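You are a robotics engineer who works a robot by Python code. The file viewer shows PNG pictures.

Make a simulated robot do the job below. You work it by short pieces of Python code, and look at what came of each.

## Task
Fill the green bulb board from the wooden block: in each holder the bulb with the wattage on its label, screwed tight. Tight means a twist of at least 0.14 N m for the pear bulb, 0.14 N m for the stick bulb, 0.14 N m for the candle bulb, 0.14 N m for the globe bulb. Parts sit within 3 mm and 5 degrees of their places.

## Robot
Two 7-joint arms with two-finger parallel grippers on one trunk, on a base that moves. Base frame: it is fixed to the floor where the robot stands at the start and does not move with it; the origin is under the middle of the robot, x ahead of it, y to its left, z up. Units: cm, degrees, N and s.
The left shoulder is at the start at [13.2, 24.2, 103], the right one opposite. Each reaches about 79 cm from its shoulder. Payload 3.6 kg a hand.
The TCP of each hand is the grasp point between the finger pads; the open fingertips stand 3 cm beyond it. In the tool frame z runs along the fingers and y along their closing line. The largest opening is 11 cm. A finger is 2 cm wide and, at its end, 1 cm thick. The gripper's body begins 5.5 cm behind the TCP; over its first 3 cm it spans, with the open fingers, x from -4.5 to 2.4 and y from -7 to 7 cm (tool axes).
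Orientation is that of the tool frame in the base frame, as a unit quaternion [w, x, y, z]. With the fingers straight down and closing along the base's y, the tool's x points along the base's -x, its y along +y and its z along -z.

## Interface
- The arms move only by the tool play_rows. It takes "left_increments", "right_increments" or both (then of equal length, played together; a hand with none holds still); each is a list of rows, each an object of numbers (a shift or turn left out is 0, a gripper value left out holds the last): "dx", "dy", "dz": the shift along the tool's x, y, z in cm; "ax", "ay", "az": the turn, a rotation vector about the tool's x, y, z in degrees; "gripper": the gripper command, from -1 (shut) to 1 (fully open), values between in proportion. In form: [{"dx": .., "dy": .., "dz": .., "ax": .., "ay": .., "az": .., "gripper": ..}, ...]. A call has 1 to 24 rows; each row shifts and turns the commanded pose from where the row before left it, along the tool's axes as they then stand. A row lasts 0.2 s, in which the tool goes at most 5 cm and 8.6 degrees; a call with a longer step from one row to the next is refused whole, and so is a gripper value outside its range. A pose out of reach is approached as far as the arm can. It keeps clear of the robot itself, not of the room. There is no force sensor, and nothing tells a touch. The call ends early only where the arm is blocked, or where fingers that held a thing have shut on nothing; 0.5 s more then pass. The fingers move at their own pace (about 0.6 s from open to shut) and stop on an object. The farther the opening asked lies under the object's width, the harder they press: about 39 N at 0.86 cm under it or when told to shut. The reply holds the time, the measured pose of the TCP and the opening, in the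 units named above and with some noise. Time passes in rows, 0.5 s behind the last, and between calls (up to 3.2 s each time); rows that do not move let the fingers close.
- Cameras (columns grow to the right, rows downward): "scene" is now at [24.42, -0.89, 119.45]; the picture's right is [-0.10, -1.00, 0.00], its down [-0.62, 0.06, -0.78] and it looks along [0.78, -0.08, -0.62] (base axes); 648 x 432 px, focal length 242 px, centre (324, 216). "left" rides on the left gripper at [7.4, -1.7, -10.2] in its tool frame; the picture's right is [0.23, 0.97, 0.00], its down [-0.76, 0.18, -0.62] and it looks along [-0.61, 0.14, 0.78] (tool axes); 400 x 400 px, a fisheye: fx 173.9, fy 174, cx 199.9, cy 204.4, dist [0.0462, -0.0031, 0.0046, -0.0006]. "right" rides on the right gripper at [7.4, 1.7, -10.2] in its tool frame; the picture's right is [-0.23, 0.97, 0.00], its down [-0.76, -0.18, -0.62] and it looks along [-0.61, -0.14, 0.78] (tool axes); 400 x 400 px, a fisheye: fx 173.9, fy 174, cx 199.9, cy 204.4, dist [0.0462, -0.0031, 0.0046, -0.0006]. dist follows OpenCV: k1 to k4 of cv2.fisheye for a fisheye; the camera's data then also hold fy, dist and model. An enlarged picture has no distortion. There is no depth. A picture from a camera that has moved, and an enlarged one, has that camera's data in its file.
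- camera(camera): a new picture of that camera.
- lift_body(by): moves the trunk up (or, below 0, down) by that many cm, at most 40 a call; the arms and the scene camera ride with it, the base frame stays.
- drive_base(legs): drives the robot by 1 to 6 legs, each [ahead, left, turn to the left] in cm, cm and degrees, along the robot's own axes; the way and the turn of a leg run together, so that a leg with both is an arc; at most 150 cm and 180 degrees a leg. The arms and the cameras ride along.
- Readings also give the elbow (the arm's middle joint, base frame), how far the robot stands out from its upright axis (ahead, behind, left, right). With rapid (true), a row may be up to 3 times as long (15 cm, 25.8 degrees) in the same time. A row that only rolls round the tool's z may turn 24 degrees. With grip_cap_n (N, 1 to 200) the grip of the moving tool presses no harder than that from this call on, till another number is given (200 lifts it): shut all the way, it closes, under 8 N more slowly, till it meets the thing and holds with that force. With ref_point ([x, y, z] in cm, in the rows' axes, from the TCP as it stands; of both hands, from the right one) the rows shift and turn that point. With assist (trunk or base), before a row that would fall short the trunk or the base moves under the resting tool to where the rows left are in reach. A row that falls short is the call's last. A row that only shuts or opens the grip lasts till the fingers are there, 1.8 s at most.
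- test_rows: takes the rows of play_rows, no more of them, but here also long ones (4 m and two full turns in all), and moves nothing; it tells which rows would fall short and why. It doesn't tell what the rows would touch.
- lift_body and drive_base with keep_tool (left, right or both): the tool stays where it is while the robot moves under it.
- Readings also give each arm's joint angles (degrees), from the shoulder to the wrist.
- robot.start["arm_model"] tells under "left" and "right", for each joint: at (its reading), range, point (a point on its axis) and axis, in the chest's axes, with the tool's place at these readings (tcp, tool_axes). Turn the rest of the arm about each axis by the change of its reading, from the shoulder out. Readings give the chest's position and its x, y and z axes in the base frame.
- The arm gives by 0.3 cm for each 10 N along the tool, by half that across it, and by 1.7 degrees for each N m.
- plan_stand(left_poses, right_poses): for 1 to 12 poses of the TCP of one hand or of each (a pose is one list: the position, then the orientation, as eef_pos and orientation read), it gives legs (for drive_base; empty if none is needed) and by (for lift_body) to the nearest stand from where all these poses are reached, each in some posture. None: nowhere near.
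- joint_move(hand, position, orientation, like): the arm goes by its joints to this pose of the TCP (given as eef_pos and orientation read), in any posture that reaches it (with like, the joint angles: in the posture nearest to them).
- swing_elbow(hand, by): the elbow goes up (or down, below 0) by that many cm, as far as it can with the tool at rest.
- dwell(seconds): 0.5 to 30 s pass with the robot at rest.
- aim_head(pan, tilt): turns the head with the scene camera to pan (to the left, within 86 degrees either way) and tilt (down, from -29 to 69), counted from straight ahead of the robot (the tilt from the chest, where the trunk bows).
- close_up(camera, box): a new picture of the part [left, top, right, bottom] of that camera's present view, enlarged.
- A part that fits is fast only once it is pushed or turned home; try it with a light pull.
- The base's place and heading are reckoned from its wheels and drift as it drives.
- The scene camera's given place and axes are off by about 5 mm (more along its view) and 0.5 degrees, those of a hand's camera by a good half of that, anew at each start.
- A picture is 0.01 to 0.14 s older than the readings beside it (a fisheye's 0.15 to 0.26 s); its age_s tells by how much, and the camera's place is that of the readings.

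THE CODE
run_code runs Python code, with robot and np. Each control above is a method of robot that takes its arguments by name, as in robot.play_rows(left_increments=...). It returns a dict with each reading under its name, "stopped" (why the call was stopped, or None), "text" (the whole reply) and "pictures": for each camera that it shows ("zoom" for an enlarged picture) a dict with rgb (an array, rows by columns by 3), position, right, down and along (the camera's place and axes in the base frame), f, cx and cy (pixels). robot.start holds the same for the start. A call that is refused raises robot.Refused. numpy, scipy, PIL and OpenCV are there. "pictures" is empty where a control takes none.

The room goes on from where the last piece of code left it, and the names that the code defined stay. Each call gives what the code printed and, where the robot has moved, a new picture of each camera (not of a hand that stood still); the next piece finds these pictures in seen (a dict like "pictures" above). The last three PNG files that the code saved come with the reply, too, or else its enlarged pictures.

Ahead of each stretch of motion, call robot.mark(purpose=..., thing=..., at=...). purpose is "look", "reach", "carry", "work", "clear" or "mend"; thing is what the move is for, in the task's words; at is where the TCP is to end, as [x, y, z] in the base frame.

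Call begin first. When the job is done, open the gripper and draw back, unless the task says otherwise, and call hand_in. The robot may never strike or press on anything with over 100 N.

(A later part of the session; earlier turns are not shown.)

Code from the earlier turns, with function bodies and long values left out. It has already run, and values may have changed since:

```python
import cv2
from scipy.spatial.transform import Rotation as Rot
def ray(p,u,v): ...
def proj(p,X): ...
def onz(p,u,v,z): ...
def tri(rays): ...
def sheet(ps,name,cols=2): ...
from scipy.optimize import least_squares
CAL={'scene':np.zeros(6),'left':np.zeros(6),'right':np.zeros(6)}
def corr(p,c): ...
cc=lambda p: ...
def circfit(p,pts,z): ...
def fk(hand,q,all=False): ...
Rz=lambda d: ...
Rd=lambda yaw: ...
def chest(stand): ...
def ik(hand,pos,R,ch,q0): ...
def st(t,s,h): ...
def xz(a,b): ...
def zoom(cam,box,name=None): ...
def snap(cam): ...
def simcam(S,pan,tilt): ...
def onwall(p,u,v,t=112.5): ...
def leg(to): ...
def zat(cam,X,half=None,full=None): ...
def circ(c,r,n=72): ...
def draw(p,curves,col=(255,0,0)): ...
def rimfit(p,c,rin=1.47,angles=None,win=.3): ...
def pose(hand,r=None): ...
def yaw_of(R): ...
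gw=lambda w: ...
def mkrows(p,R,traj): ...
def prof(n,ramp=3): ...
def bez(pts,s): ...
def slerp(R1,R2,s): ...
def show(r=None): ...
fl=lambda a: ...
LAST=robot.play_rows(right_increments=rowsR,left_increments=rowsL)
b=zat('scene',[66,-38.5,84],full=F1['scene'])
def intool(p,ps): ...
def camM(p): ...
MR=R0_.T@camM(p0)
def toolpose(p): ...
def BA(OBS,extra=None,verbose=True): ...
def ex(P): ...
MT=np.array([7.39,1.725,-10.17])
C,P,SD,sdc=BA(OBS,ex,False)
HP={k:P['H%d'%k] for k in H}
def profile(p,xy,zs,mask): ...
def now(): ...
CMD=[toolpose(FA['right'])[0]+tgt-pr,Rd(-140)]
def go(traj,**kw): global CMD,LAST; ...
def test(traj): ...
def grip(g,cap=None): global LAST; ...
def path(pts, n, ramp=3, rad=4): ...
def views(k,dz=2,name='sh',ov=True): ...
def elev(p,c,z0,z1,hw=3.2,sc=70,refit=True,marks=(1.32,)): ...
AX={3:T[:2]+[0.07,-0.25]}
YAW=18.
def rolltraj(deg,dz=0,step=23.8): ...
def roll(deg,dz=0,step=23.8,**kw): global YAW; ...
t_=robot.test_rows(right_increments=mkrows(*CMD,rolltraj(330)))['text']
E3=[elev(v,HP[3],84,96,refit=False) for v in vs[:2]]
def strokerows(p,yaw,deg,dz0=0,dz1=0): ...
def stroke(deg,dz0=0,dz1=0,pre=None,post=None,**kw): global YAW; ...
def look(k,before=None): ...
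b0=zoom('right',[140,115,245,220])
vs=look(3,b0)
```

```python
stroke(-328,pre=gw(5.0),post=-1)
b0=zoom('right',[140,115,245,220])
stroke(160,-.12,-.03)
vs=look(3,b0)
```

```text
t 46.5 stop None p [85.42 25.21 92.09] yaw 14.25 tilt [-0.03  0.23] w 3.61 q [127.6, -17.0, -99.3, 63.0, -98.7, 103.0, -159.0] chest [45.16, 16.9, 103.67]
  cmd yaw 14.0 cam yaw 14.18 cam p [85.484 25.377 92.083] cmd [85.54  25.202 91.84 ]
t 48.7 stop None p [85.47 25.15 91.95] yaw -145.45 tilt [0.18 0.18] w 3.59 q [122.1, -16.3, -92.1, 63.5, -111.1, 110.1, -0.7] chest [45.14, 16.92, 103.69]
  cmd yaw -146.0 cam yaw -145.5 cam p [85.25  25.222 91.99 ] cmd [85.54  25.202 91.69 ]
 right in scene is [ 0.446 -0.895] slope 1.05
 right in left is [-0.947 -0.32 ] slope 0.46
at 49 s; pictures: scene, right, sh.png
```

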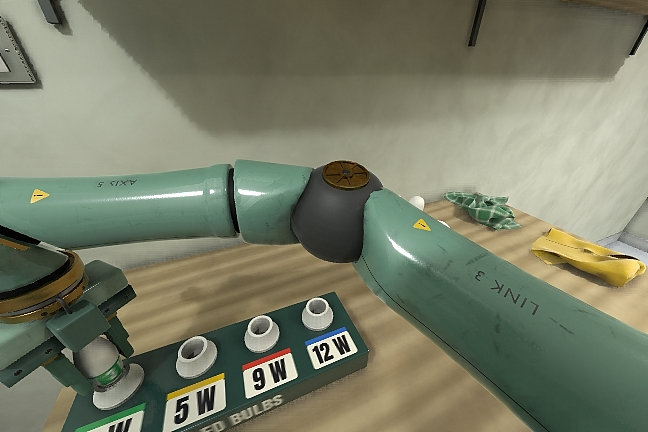

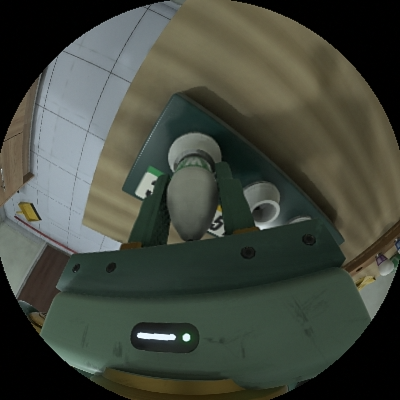

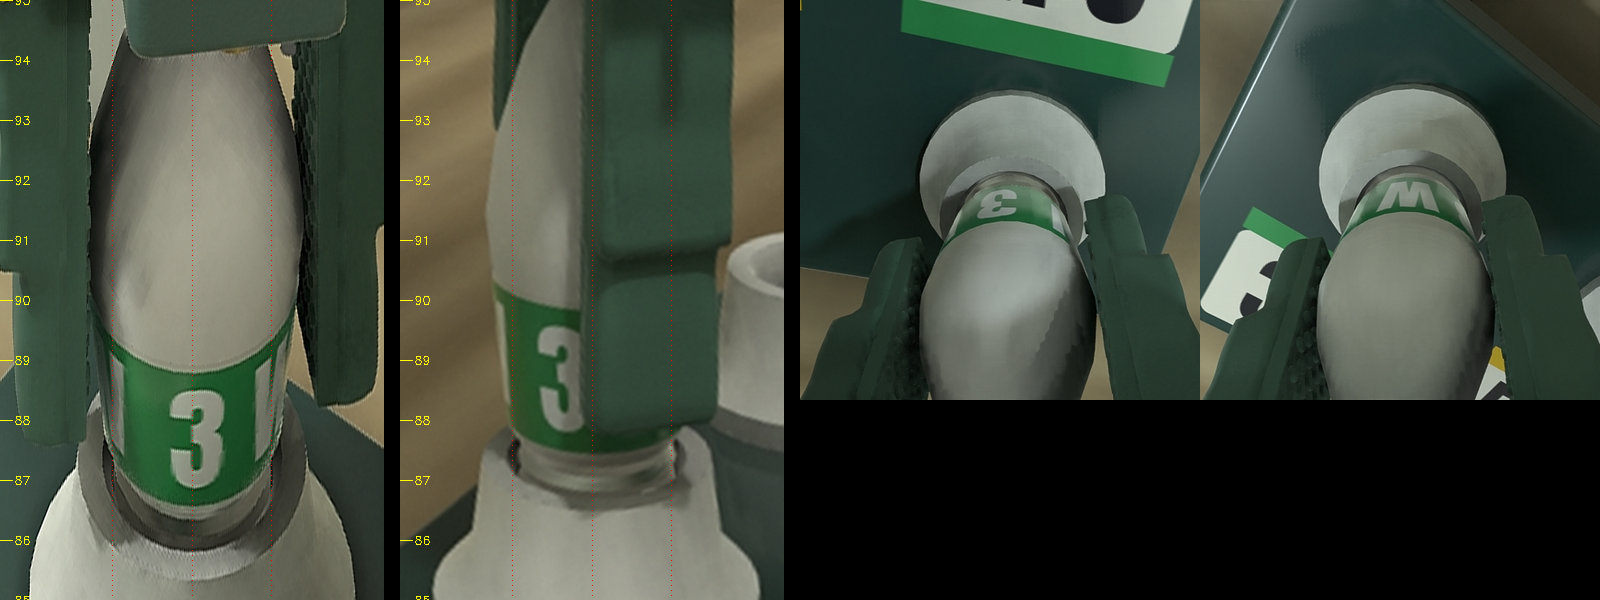

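```python
def farviews(boxes): return [zoom('right',b) for b in boxes]
def springback(A,Bv):
    d0=[];d1=[]
    for p,q in zip(A,Bv):
        g0,g1=[cv2.GaussianBlur(cv2.cvtColor(x['rgb'],cv2.COLOR_RGB2GRAY),(0,0),1.2) for x in (p,q)]
        g1=np.clip(g1*(g0.mean()/g1.mean()),0,255).astype(np.uint8)
        f=cv2.goodFeaturesToTrack(g0,25,.08,12,blockSize=9)
        if f is None: continue
        f1,ok,err=cv2.calcOpticalFlowPyrLK(g0,g1,f,None,winSize=(31,31),maxLevel=3)
        fb,ok2,_=cv2.calcOpticalFlowPyrLK(g1,g0,f1,None,winSize=(31,31),maxLevel=3)
        good=(ok[:,0]>0)&(np.linalg.norm(fb-f,axis=2)[:,0]<.3)
        for arr,ff in((d0,f),(d1,f1)):
            for u,v in ff[good,0]:
                d=MR@np.array([(u-p['cx'])/p['f'],(v-p['cy'])/p['f'],1]);arr.append(d/np.linalg.norm(d))
        print('  f',p['f'],good.sum(),np.median((f1-f)[good,0],0))
    d0,d1=np.array(d0),np.array(d1)
    s=least_squares(lambda w:np.degrees((Rot.from_rotvec(np.radians(w)).apply(d1)-d0).ravel()),np.zeros(3),loss='soft_l1',f_scale=.02)
    print('tool turn',s.x,'res',np.median(abs(s.fun)),'twist Nm',s.x[2]/1.7)
BX=[[15,185,65,235],[45,125,105,185],[352,235,388,280],[75,70,135,130]]
A_=farviews(BX)
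robot.mark(purpose='clear',thing='candle bulb (3 W)',at=fl([*AX[3],101]))
grip(gw(6.0))
B_=farviews(BX);springback(A_,B_);sheet(A_+B_,'sh',4)
```

```text
t 49.4 stop None p [85.37 25.21 91.71] yaw -146.17 tilt [-0.07  0.22] w 5.95 q [121.9, -16.4, -92.1, 63.4, -111.2, 110.0, -0.1] chest [45.17, 16.9, 103.68]
  f 582.3 21 [66.251 41.802]
  f 596.9 4 [21.134 26.199]
  f 584.6 5 [ 95.913 -25.994]
  f 583.4 1 [-15.692  16.545]
tool turn [-0.095  0.063  3.943] res 0.025700406302504572 twist Nm 2.3193529621829194
at 49 s; pictures: scene, right, sh.png
```

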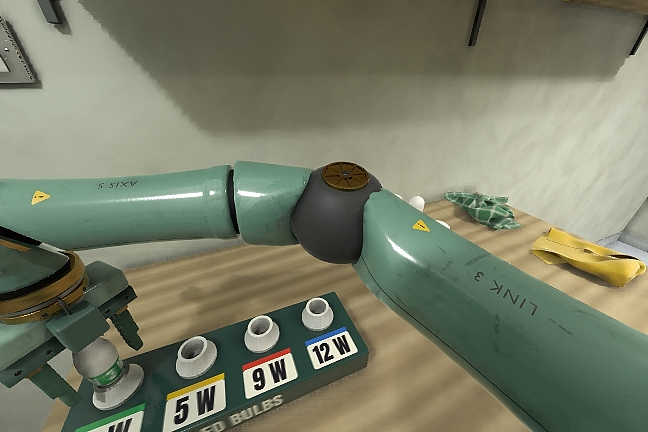

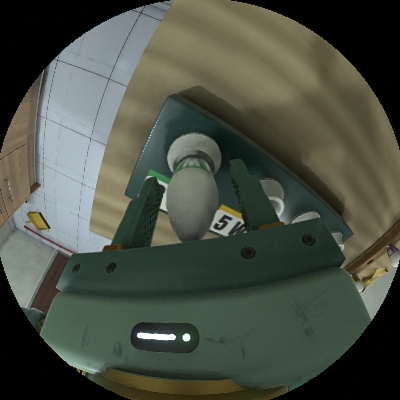

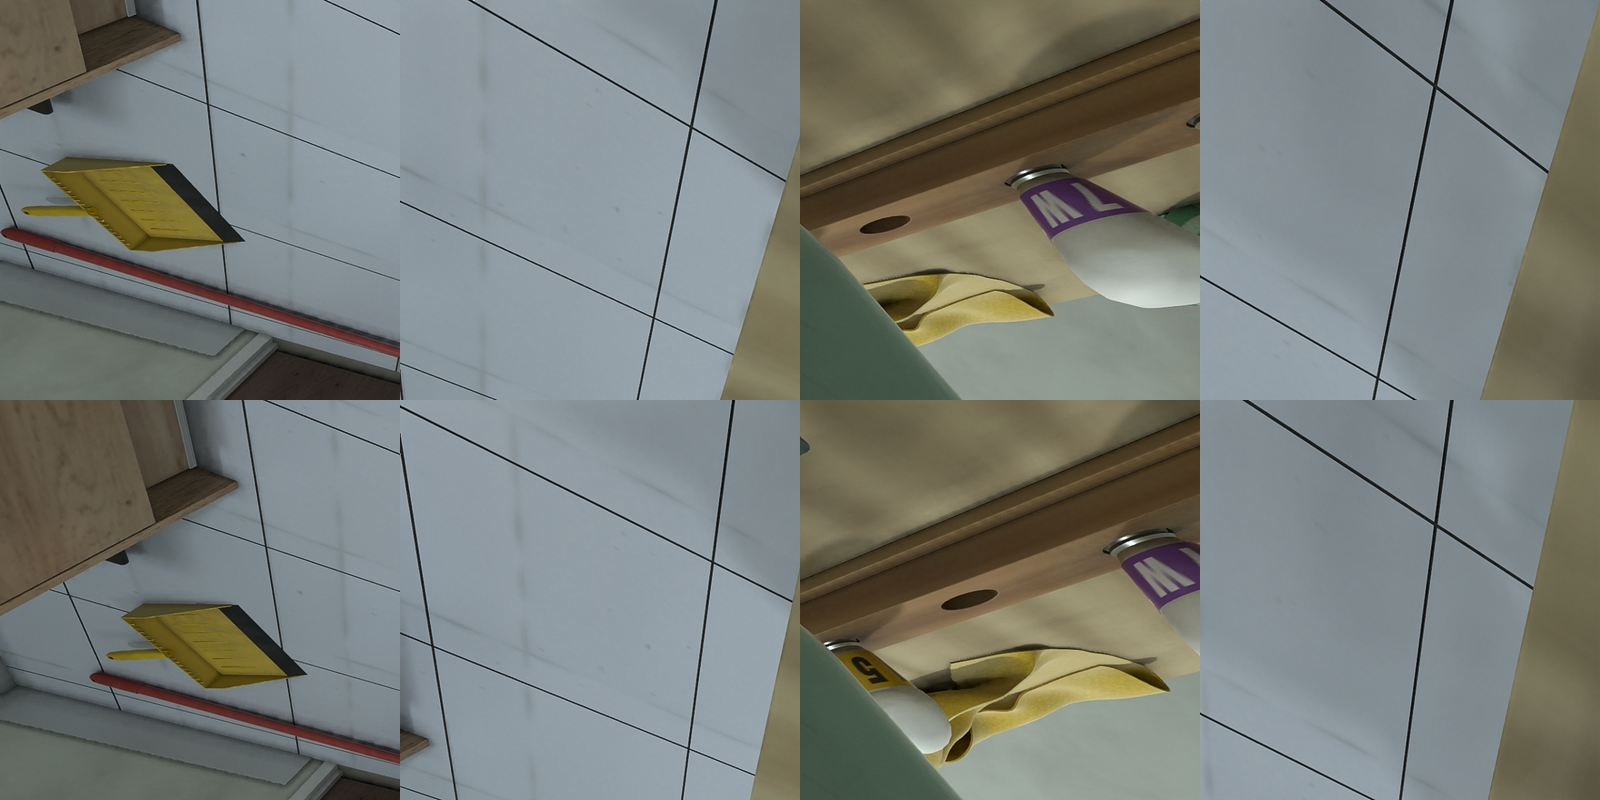

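```python
def fkyaw(q,r=None):
    r=r or LAST;cR=np.array(r['chest axes']).T;p,R=fk('right',q);return round(yaw_of(cR@R),2),cR@p+r['chest position']
for name,cy,q in (('carry',10,[127.5,-18.0,-90.4,58.3,-109.5,115.5,-161.8]),('insert',18,[123.7,-16.7,-91.9,62.1,-110.0,110.9,-165.3]),('turn1',48,[110.9,-17.9,-75.0,62.8,-141.7,130.2,154.8]),
 ('regrip',8,[127.9,-17.0,-98.7,62.6,-99.2,104.0,-153.3]),('turn2',46,[111.1,-17.8,-76.1,62.9,-140.0,128.8,158.3]),('regrip',14,[127.6,-17.0,-98.7,62.8,-99.5,104.0,-159.2]),
 ('turn3',46,[110.2,-17.6,-75.7,63.4,-141.2,129.1,158.1]),('regrip',14,[127.6,-17.0,-99.3,63.0,-98.7,103.0,-159.0]),('tight',-146,[122.1,-16.3,-92.1,63.5,-111.1,110.1,-0.7]),('released',-146,LAST['right_joint angles'])):
    y,p=fkyaw(q);print(name,round(y-cy,2),p)
gz=zat('scene',[68,-38.3,86]);
print(circfit(cc(b),[(205,196),(215,217),(245,238),(280,243),(301,228)],P['NRtA'][2]))
Eg=elev(gz,[67.95,-38.1,82.7],81,91,refit=False,marks=(1.32,2.25));sheet([gz,Eg],'sh')
```

```text
carry 0.06 [85.52  25.377 96.603]
insert -0.22 [85.571 25.209 93.233]
turn1 0.25 [85.483 25.177 92.827]
regrip -0.21 [85.494 25.171 92.729]
turn2 -0.21 [85.444 25.227 92.454]
regrip -0.11 [85.435 25.162 92.498]
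turn3 -0.13 [85.468 25.133 92.099]
regrip 0.13 [85.452 25.201 92.197]
tight 0.48 [85.424 25.11  92.012]
released -0.07 [85.431 25.174 91.881]
[ 67.915 -38.153   1.415]
 right in scene is [-0.975 -0.224] slope 0.76
at 49 s; pictures: sh.png
```

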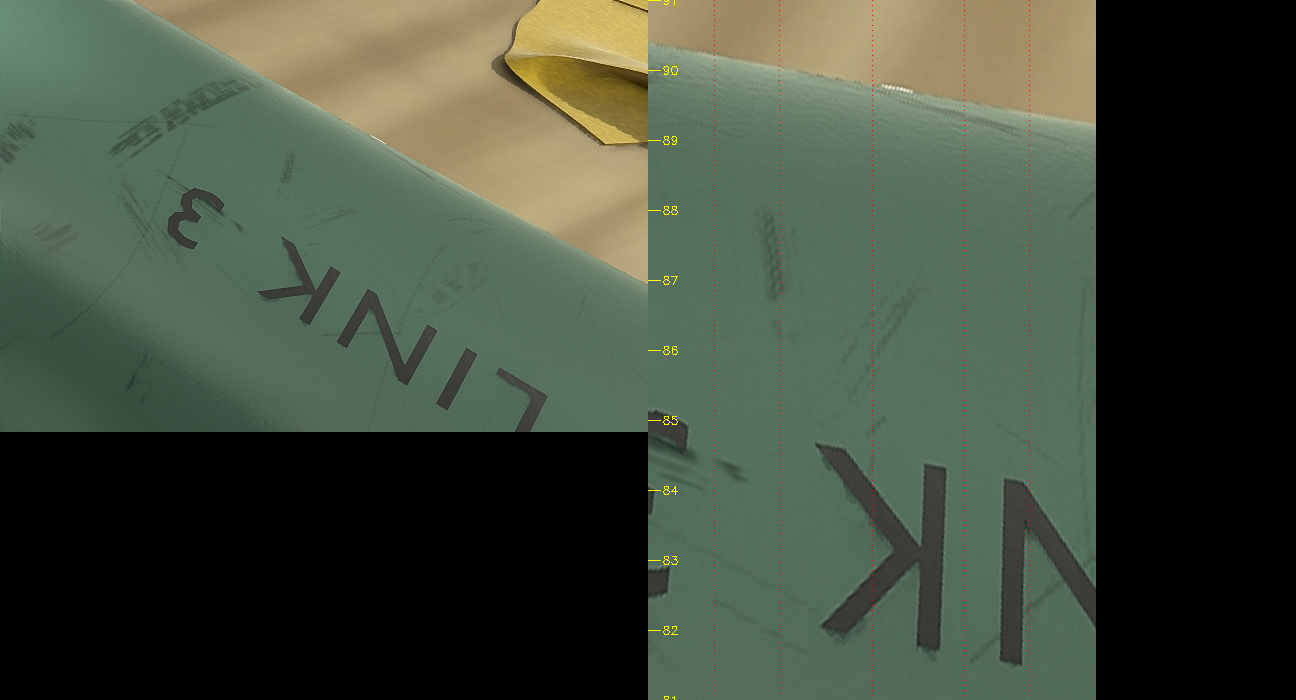

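```python
G=np.array([67.93,-38.15,87.8]);p=CMD[0]
pp,s=path([p,[p[0],p[1],103],G+[0,0,10.5],G],24,4,[(2.8,6),(10,4.2)])
yw=-146+56*np.r_[0,0,0,0,prof(17,3),1,1,1]
traj=[(q,Rd(y),gw(6+x)) for q,y,x in zip(pp,yw,np.r_[np.zeros(8),np.ones(16)])]
print(pp[:7],pp[-7:]);t_=robot.test_rows(right_increments=mkrows(*CMD,traj))['text'];print(t_);assert 'every row' in t_
robot.mark(purpose='reach',thing='globe bulb (5 W)',at=fl(G))
go(traj)
a2=zat('scene',G);c2=zoom('right',[130,130,255,255]);sheet([a2,draw(c2,[circ([*G[:2],87.1],2.25,36)])],'sh')
```

```text
[[ 85.54   25.202  92.69 ]
 [ 85.54   25.202  94.691]
 [ 85.54   25.202  97.692]
 [ 85.401  24.704 101.561]
 [ 84.395  21.084 102.627]
 [ 83.325  17.236 102.409]
 [ 82.256  13.39  102.124]] [[ 70.499 -28.909  98.981]
 [ 69.438 -32.726  98.439]
 [ 68.435 -36.335  97.087]
 [ 67.93  -38.15   93.802]
 [ 67.93  -38.15   90.801]
 [ 67.93  -38.15   88.8  ]
 [ 67.93  -38.15   87.8  ]]
every row is in reach
t 54.6 stop None p [ 67.77 -38.11  87.74] yaw -89.92 tilt [0.16 0.  ] w 6.98 q [143.9, 91.9, -117.9, 108.2, -129.9, 120.5, -125.0] chest [45.16, 16.88, 103.69]
at 55 s; pictures: scene, right, sh.png
```

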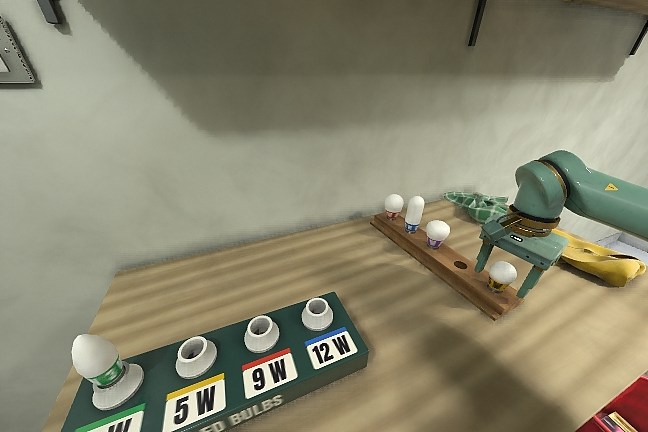

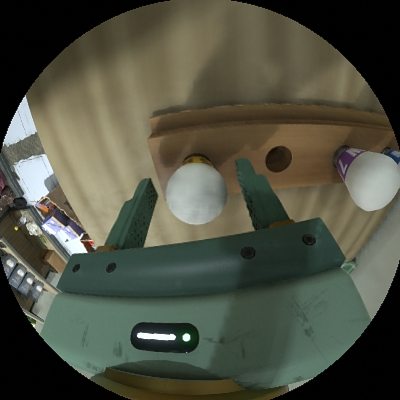

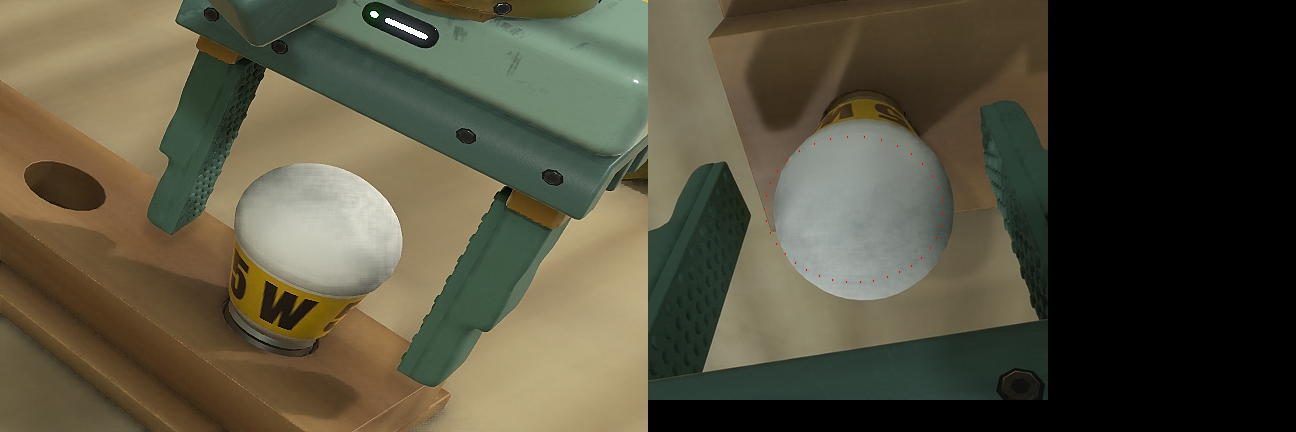

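```python
def toolcam(p):
    q=dict(p);q['position']=MT.copy();q['right'],q['down'],q['along']=MR.T;return corr(q,CAL['right'])
def sphere(k,pts,r):
    D=np.array([ray(k,u,v)[1] for u,v in pts]);w=np.linalg.lstsq(D,np.ones(len(D)),rcond=None)[0];ca=1/np.linalg.norm(w)
    return k['position']+w*ca*r/np.sqrt(1-ca*ca),w*ca
print(sphere(toolcam(c2),[(126,209),(306,209),(216,119),(216,300)],2.25)[0],[onz(toolcam(c2),u,v,3) for u,v in [(76,162),(103,214),(333,105)]])
print(sphere(cc(a2),[(234,219),(403,242),(303,163),(375,288),(255,178),(372,188)],2.25),[onz(cc(a2),u,v,84.85) for u,v in [(171,234),(398,368)]],fkyaw(LAST['right_joint angles']))
```

```text
[0.008 0.248 0.722] [array([ 1.026, -3.674,  3.   ]), array([-0.869, -3.597,  3.   ]), array([1.088, 3.687, 3.   ])]
(array([ 68.016, -38.36 ,  86.94 ]), array([ 0.186, -0.808, -0.56 ])) [array([ 71.375, -36.963,  84.85 ]), array([ 64.216, -37.026,  84.85 ])] (np.float64(-89.78), array([ 67.855, -38.096,  87.838]))
at 55 s; pictures: none, as the robot has not moved
```

```python
G=G+[0.2,0,0]
go([(G,Rd(-90),gw(5.5)),(G,Rd(-90),-1)])
assert 4.0<LAST['right_grip_width']<4.8
AX[5]=HP[5][:2]+[0.07,-0.25];T=np.array([*AX[5],95.6])
pp,s=path([G,G+[0,0,10.3],T+[0,0,2.3],T],21,4,[(6,6),(5,2)])
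yw=-90+112*np.r_[0,0,prof(18,3),1]
traj=[(p,Rd(y)) for p,y in zip(pp,yw)];t_=robot.test_rows(right_increments=mkrows(*CMD,traj))['text'];print(t_);assert 'every row' in t_
robot.mark(purpose='carry',thing='globe bulb (5 W)',at=fl([*AX[5],92.8]))
go(traj);YAW=22.
vs=views(5);E=[elev(v,HP[5],84,96) for v in vs[:2]];sheet(E,'sh2')
```

```text
t 56.3 stop None p [ 68.1  -38.17  87.83] yaw -89.84 tilt [0.08 0.08] w 4.35 q [143.5, 91.3, -117.8, 107.6, -129.5, 120.2, -124.9] chest [45.14, 16.89, 103.69]
every row is in reach
t 61.0 stop None p [83.73 15.75 95.82] yaw 21.9 tilt [0.2  0.16] w 4.35 q [130.1, 1.9, -94.8, 84.2, -102.0, 107.0, -165.1] chest [45.18, 16.9, 103.67]
 rim scene [83.804 16.068 87.455] 1.491 68
 right in scene is [ 0.181 -0.983] slope 1.22
 rim left [83.731 16.14  87.455] 1.482 76
 right in left is [-0.974 -0.227] slope 0.38
at 61 s; pictures: scene, right, sh.png, sh2.png
```

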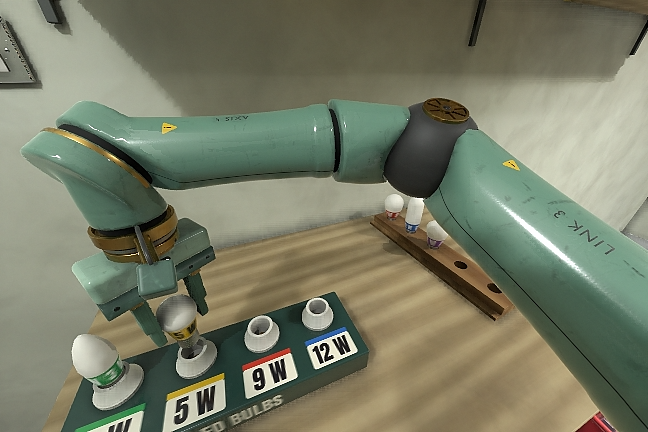

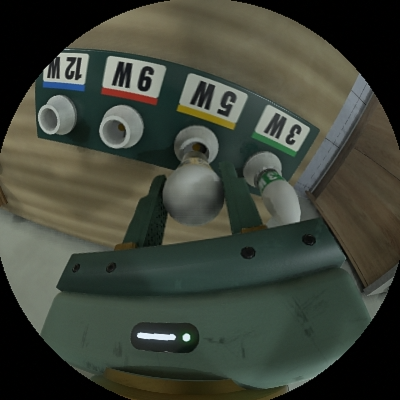

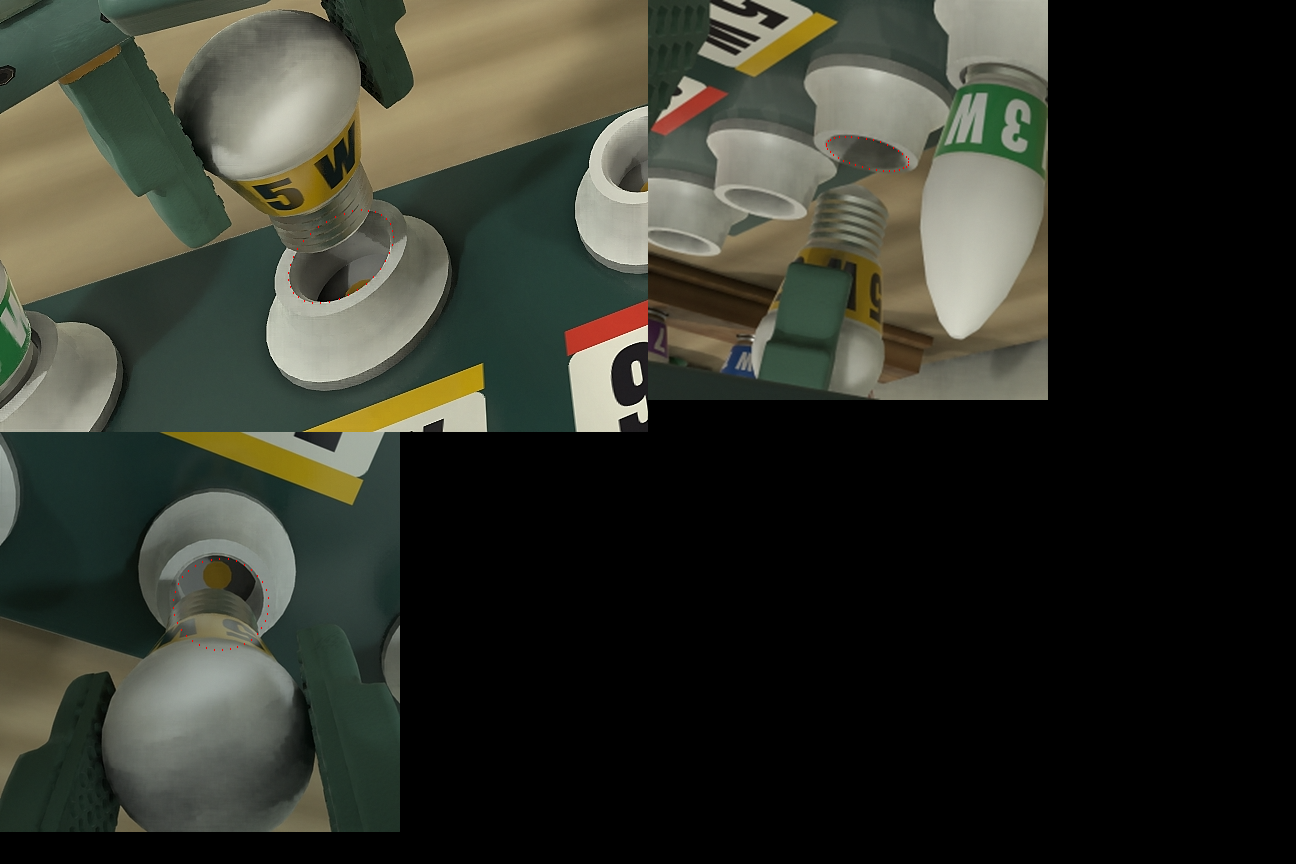

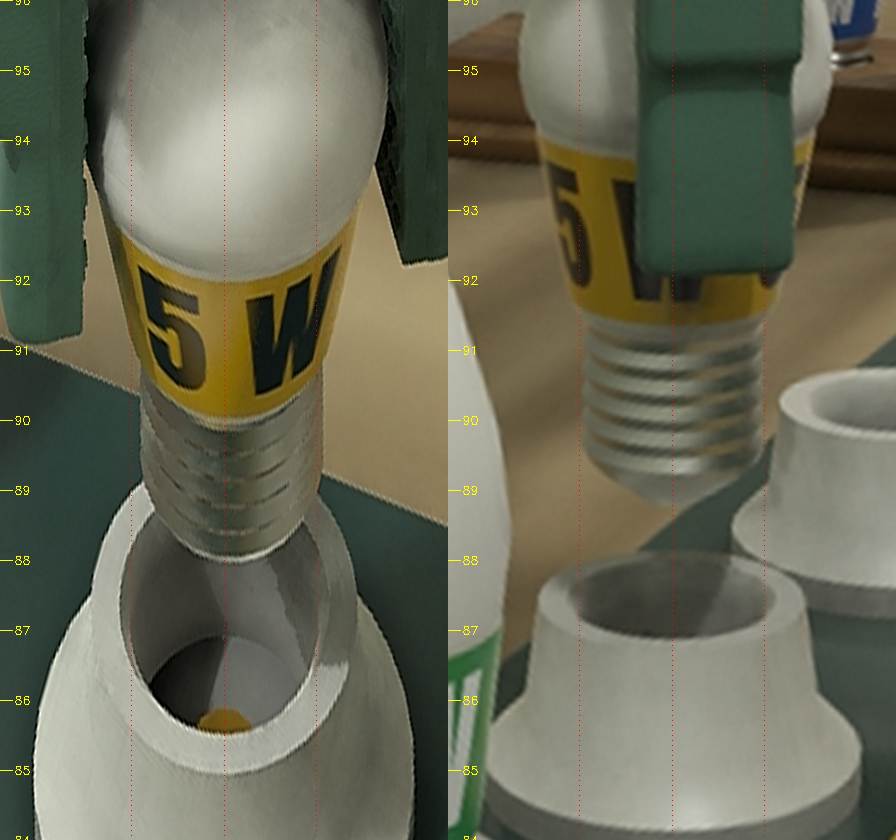

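```python
AX[5]=AX[5]+[0,0.13]
def insert(k,z):
    p=CMD[0];T2=np.array([*AX[k],z]);h=p[2]-z
    go([(bez([p,T2+[0,0,.85*h],T2+[0,0,.6*h],T2+[0,0,.3*h],T2],s),Rd(YAW)) for s in prof(5,2)])
insert(5,92.6)
zz=fkyaw(LAST['right_joint angles'])[1];print(zz);assert zz[2]<93.6
robot.mark(purpose='work',thing='globe bulb (5 W)',at=fl([*AX[5],91.8]))
b0=zoom('right',[140,115,245,220])
stroke(328,0,-.03);print(fkyaw(LAST['right_joint angles']))
vs=look(5,b0)
```

```text
t 62.4 stop None p [83.72 15.88 93.32] yaw 21.79 tilt [0.32 0.18] w 4.35 q [127.4, 2.0, -95.9, 85.7, -103.4, 104.2, -162.6] chest [45.09, 16.83, 103.64]
[83.787 15.809 93.309]
t 65.9 stop None p [83.85 15.7  92.91] yaw 54.1 tilt [ 0.21 -0.15] w 4.35 q [107.8, -0.1, -72.9, 85.6, -143.5, 136.5, 149.5] chest [44.97, 16.9, 103.61]
  cmd yaw 54.0 cam yaw 54.11 cam p [83.977 15.939 92.849] cmd [83.896 15.956 92.57 ]
(np.float64(54.1), array([83.669, 15.882, 92.981]))
 right in scene is [ 0.183 -0.983] slope 1.22
 right in left is [-0.973 -0.231] slope 0.38
at 66 s; pictures: scene, right, sh.png
```

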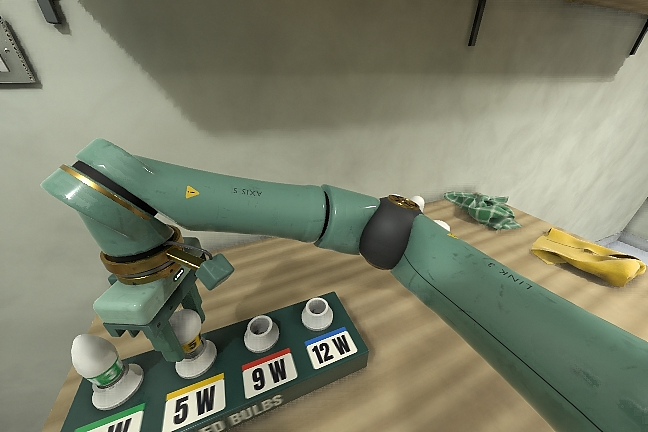

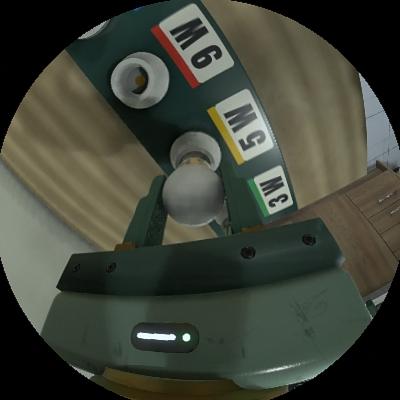

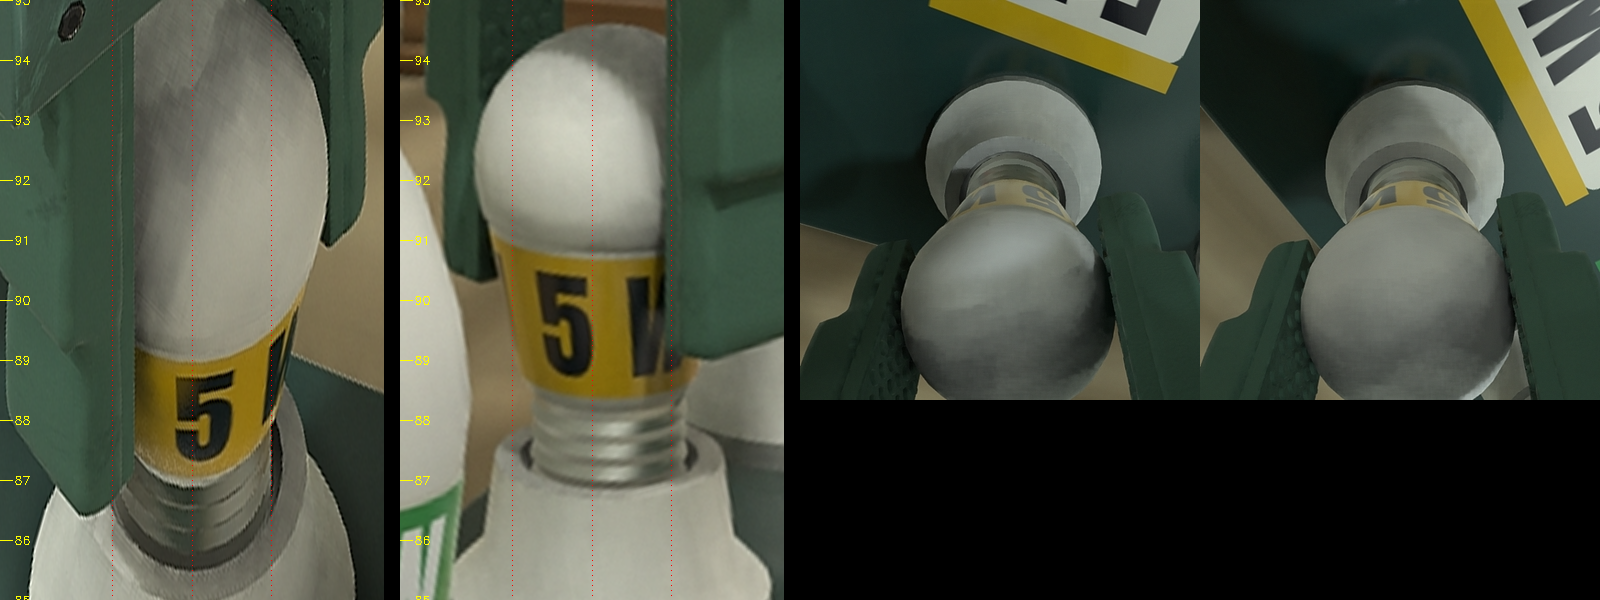

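```python
def cycle(deg,w,back=None,settle=False):
    global YAW
    stroke(-(back or deg),pre=gw(w),post=-1)
    b0=zoom('right',[140,115,245,220]);d=deg/360*.36
    stroke(deg,-d*.75,-d*.25)
    y,p=fkyaw(LAST['right_joint angles']);lag=(y-YAW+180)%360-180;print('  LAG',round(lag,2),p)
    return b0,zoom('right',[140,115,245,220]),lag
c1=cycle(265,6.0)
if c1[2]<.4:
    c2=cycle(265,6.0);sheet([*c1[:2],*c2[:2]],'sh2',4)
vs=look(5)
```

```text
t 70.4 stop None p [83.84 15.9  92.65] yaw -40.86 tilt [-0.11  0.04] w 4.35 q [126.9, 1.7, -96.5, 85.6, -103.2, 103.7, -99.7] chest [45.13, 16.76, 103.64]
  cmd yaw -41.0 cam yaw -40.87 cam p [84.009 15.991 92.487] cmd [83.896 15.956 92.57 ]
t 73.5 stop None p [83.93 15.99 92.41] yaw 53.75 tilt [0.26 0.  ] w 4.31 q [107.5, 0.2, -73.6, 86.3, -142.5, 134.9, 151.2] chest [45.25, 16.88, 103.56]
  cmd yaw 54.0 cam yaw 53.8 cam p [83.858 16.024 92.44 ] cmd [83.896 15.956 92.305]
  LAG -0.13 [83.822 15.914 92.347]
t 78.4 stop None p [83.95 15.99 92.45] yaw -41.11 tilt [ 0.03 -0.25] w 4.35 q [126.9, 1.6, -96.9, 85.7, -103.1, 103.2, -99.3] chest [45.06, 16.92, 103.64]
  cmd yaw -41.0 cam yaw -41.06 cam p [83.981 15.94  92.375] cmd [83.896 15.956 92.305]
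t 81.4 stop None p [83.76 15.87 92.25] yaw 54.0 tilt [0. 0.] w 4.35 q [108.1, 0.5, -75.0, 86.0, -140.0, 132.6, 152.4] chest [45.04, 16.94, 103.61]
  cmd yaw 54.0 cam yaw 53.99 cam p [83.873 15.955 92.134] cmd [83.896 15.956 92.04 ]
  LAG -0.08 [83.748 15.927 92.096]
 right in scene is [ 0.181 -0.983] slope 1.22
 right in left is [-0.973 -0.23 ] slope 0.38
at 81 s; pictures: scene, right, sh2.png, sh.png
```

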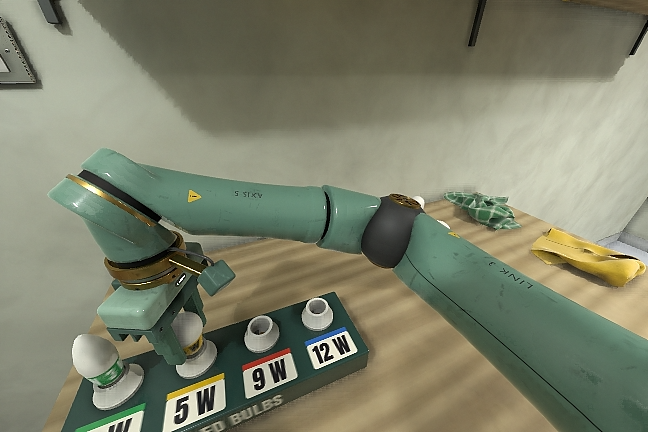

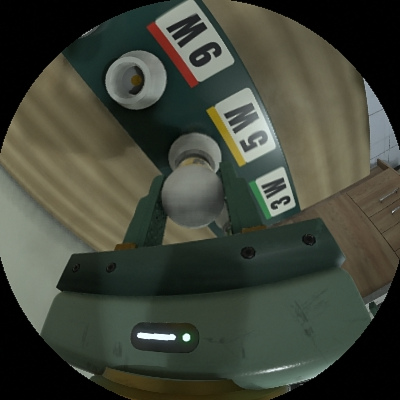

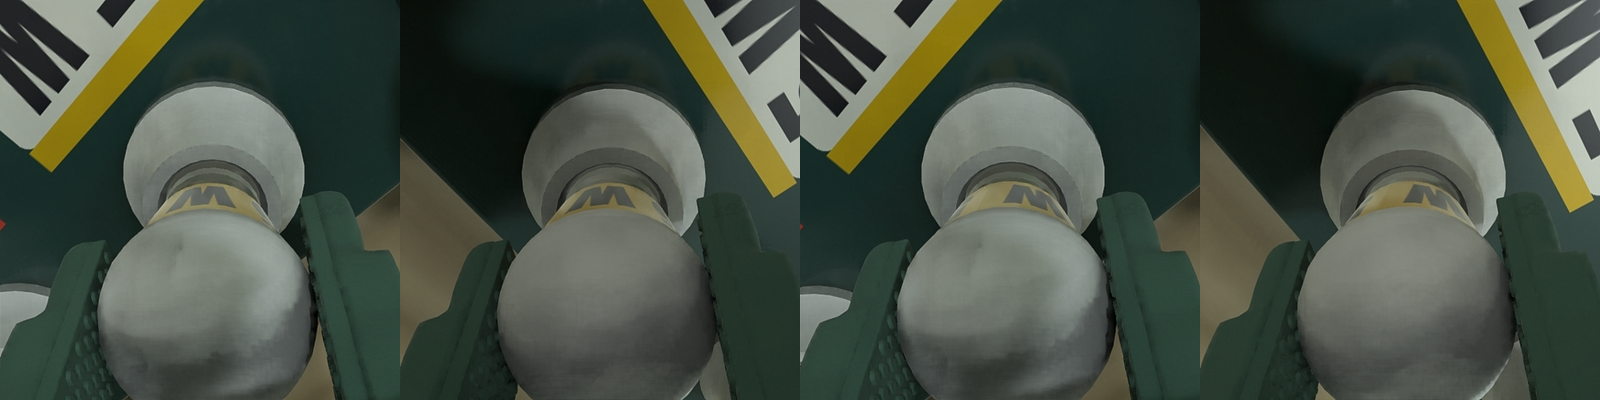

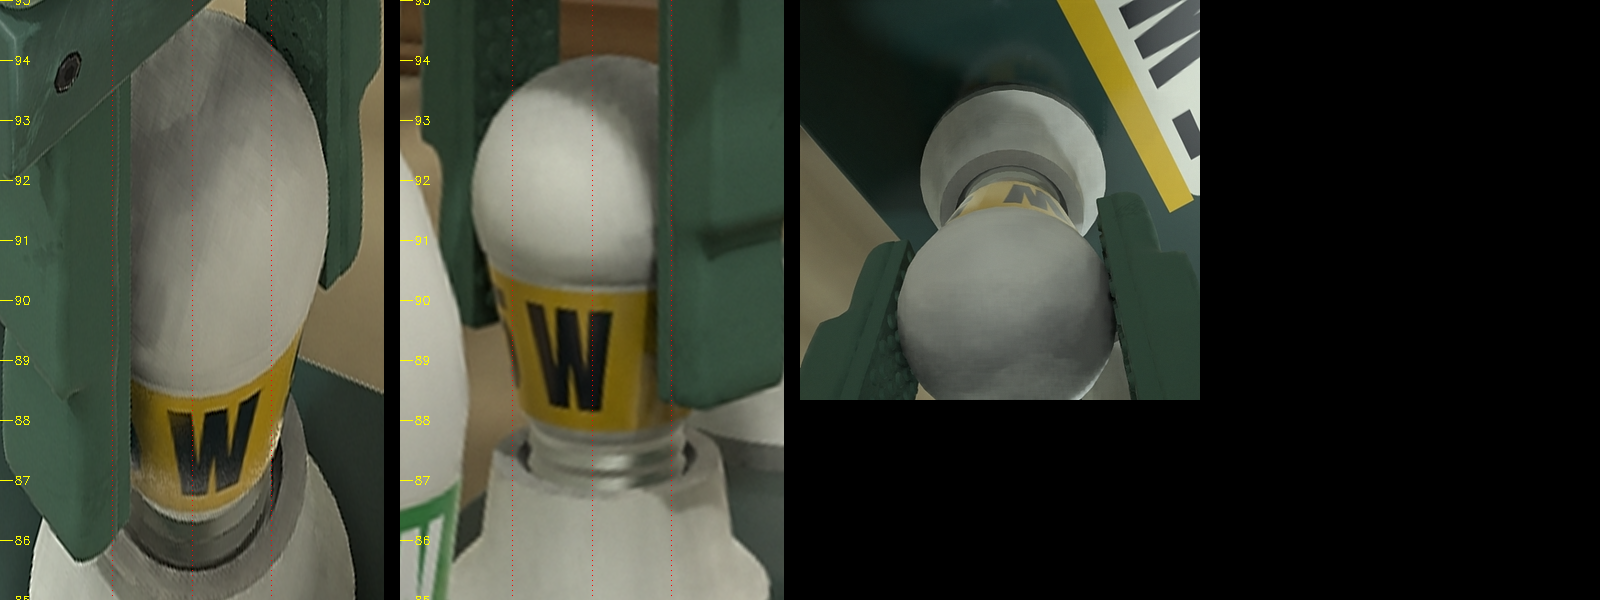

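```python
c3=cycle(255,6.0)
vs=look(5,c3[0])
```

```text
t 86.1 stop None p [83.72 15.9  92.23] yaw -50.93 tilt [-0.31 -0.11] w 4.26 q [126.0, 1.7, -96.2, 85.7, -104.3, 104.1, -89.5] chest [45.1, 16.97, 103.66]
  cmd yaw -51.0 cam yaw -50.94 cam p [83.862 15.942 92.017] cmd [83.896 15.956 92.04 ]
t 89.3 stop None p [83.94 15.98 91.92] yaw 54.62 tilt [-0.05 -0.15] w 4.26 q [108.8, 0.5, -75.7, 85.9, -138.7, 131.6, 152.4] chest [45.14, 16.9, 103.55]
  cmd yaw 54.0 cam yaw 54.63 cam p [84.013 16.013 91.924] cmd [83.896 15.956 91.785]
  LAG 0.66 [83.828 15.959 92.045]
 right in scene is [ 0.182 -0.983] slope 1.22
 right in left is [-0.973 -0.23 ] slope 0.38
at 89 s; pictures: scene, sh.png
```

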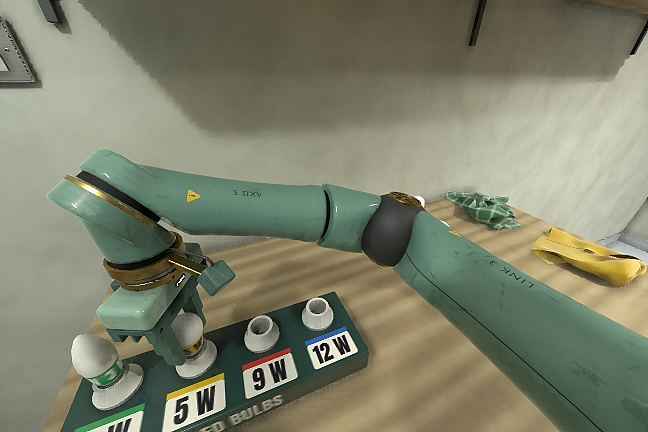

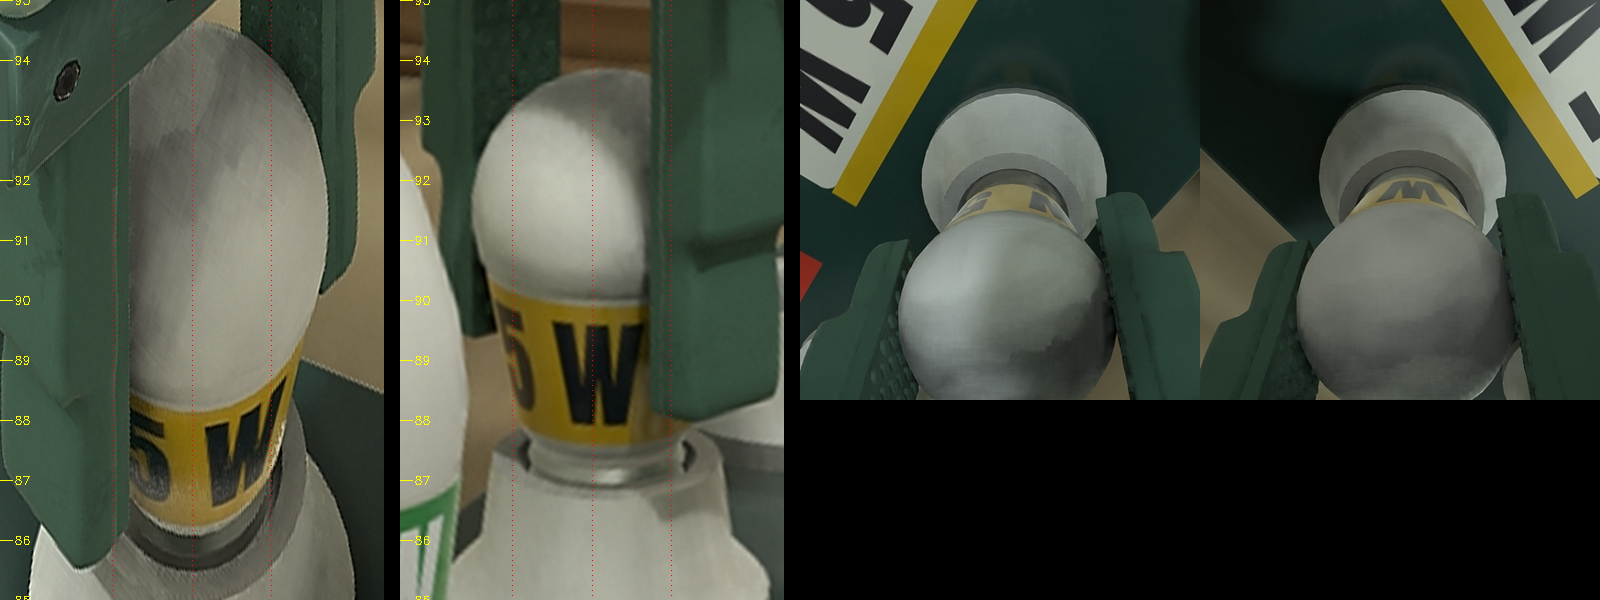

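```python
p=CMD[0];up=np.array([p[0],p[1],99.5])
robot.mark(purpose='clear',thing='globe bulb (5 W)',at=fl(up))
go([(p,CMD[1],gw(6.0))]+[(p+(up-p)*s,CMD[1],gw(6+1.6*s*s)) for s in prof(4,2)]);print(fkyaw(LAST['right_joint angles']))
SB=st(25.5,-5.5,30);lg=leg(SB);print(SB,lg)
robot.mark(purpose='reach',thing='pear bulb (9 W)',at=[99.9,-41.3,89.0])
LAST=robot.drive_base(legs=[lg]);print(LAST['text'])
```

```text
t 91.0 stop None p [83.78 16.   99.44] yaw 53.9 tilt [-0.05 -0.15] w 7.57 q [117.9, -1.2, -72.8, 80.1, -136.0, 138.8, 146.6] chest [45.07, 16.8, 103.77]
(np.float64(53.98), array([83.68 , 15.941, 99.633]))
[np.float64(24.118499999999997), np.float64(-9.9255), 19.8] [-12.323257745894054, -27.859051068638948, 29.9]
time: 93.6
left_eef_pos: [46.73, 41.56, 100.9]
left_orientation: [0.281, 0.328, 0.896, -0.103]
left_grip_width: 11.0
left_joint angles: [125.7, 104.5, -76.3, 120.1, 160.6, -110.7, 0.4]
left_elbow: [13.26, 45.51, 102.26]
right_eef_pos: [68.74, 12.63, 99.41]
right_orientation: [0.0, -0.666, 0.746, 0.0]
right_grip_width: 7.57
right_joint angles: [117.9, -1.1, -72.8, 80.2, -136.1, 138.8, 146.7]
right_elbow: [72.1, -14.57, 109.12]
trunk travel left (down, up): [-15.0, 61.3]
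robot x, y, heading: [24.06, -9.2, 19.3]
stands out: [55.6, 32.1, 61.1, 30.0]
chest position: [34.71, -5.67, 103.66]
chest axes: [[0.8964, 0.3142, -0.3126], [-0.3309, 0.9437, -0.0003], [0.2949, 0.1037, 0.9499]]
head pan, tilt: [-22.1, 29.9]
at 94 s; pictures: scene, right, left
```

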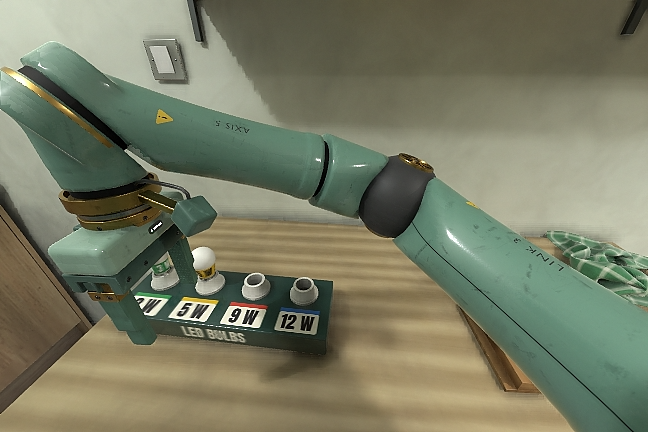

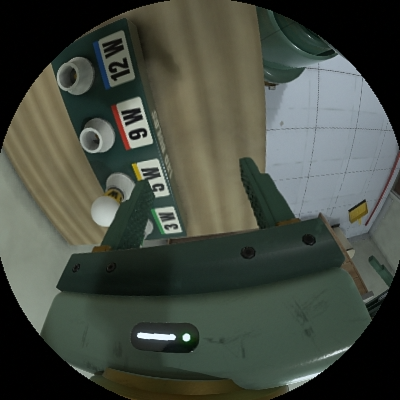

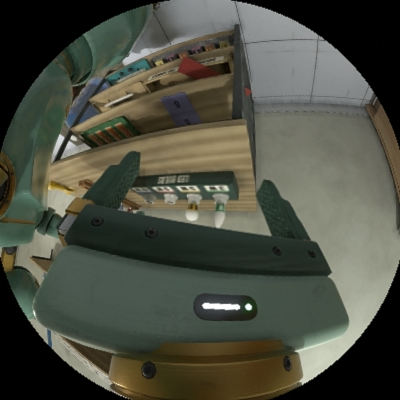

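```python
FB={c:snap(c) for c in CAL};HPA=dict(HP)
ZB={(c,k):zat(c,HP[k],half=(None if c=='scene' else 30 if c=='right' else 20),full=FB[c]) for c in CAL for k in (9,12)}
zc=zoom('scene',[455,340,563,412])
sheet([draw(ZB[c,k],[circ(HP[k],1.5,36)]) for c in CAL for k in (9,12)]+[draw(zc,[circ(P['NLtA'],.15,12)])],'sh',2)
```

```text
at 94 s; pictures: sh.png
```

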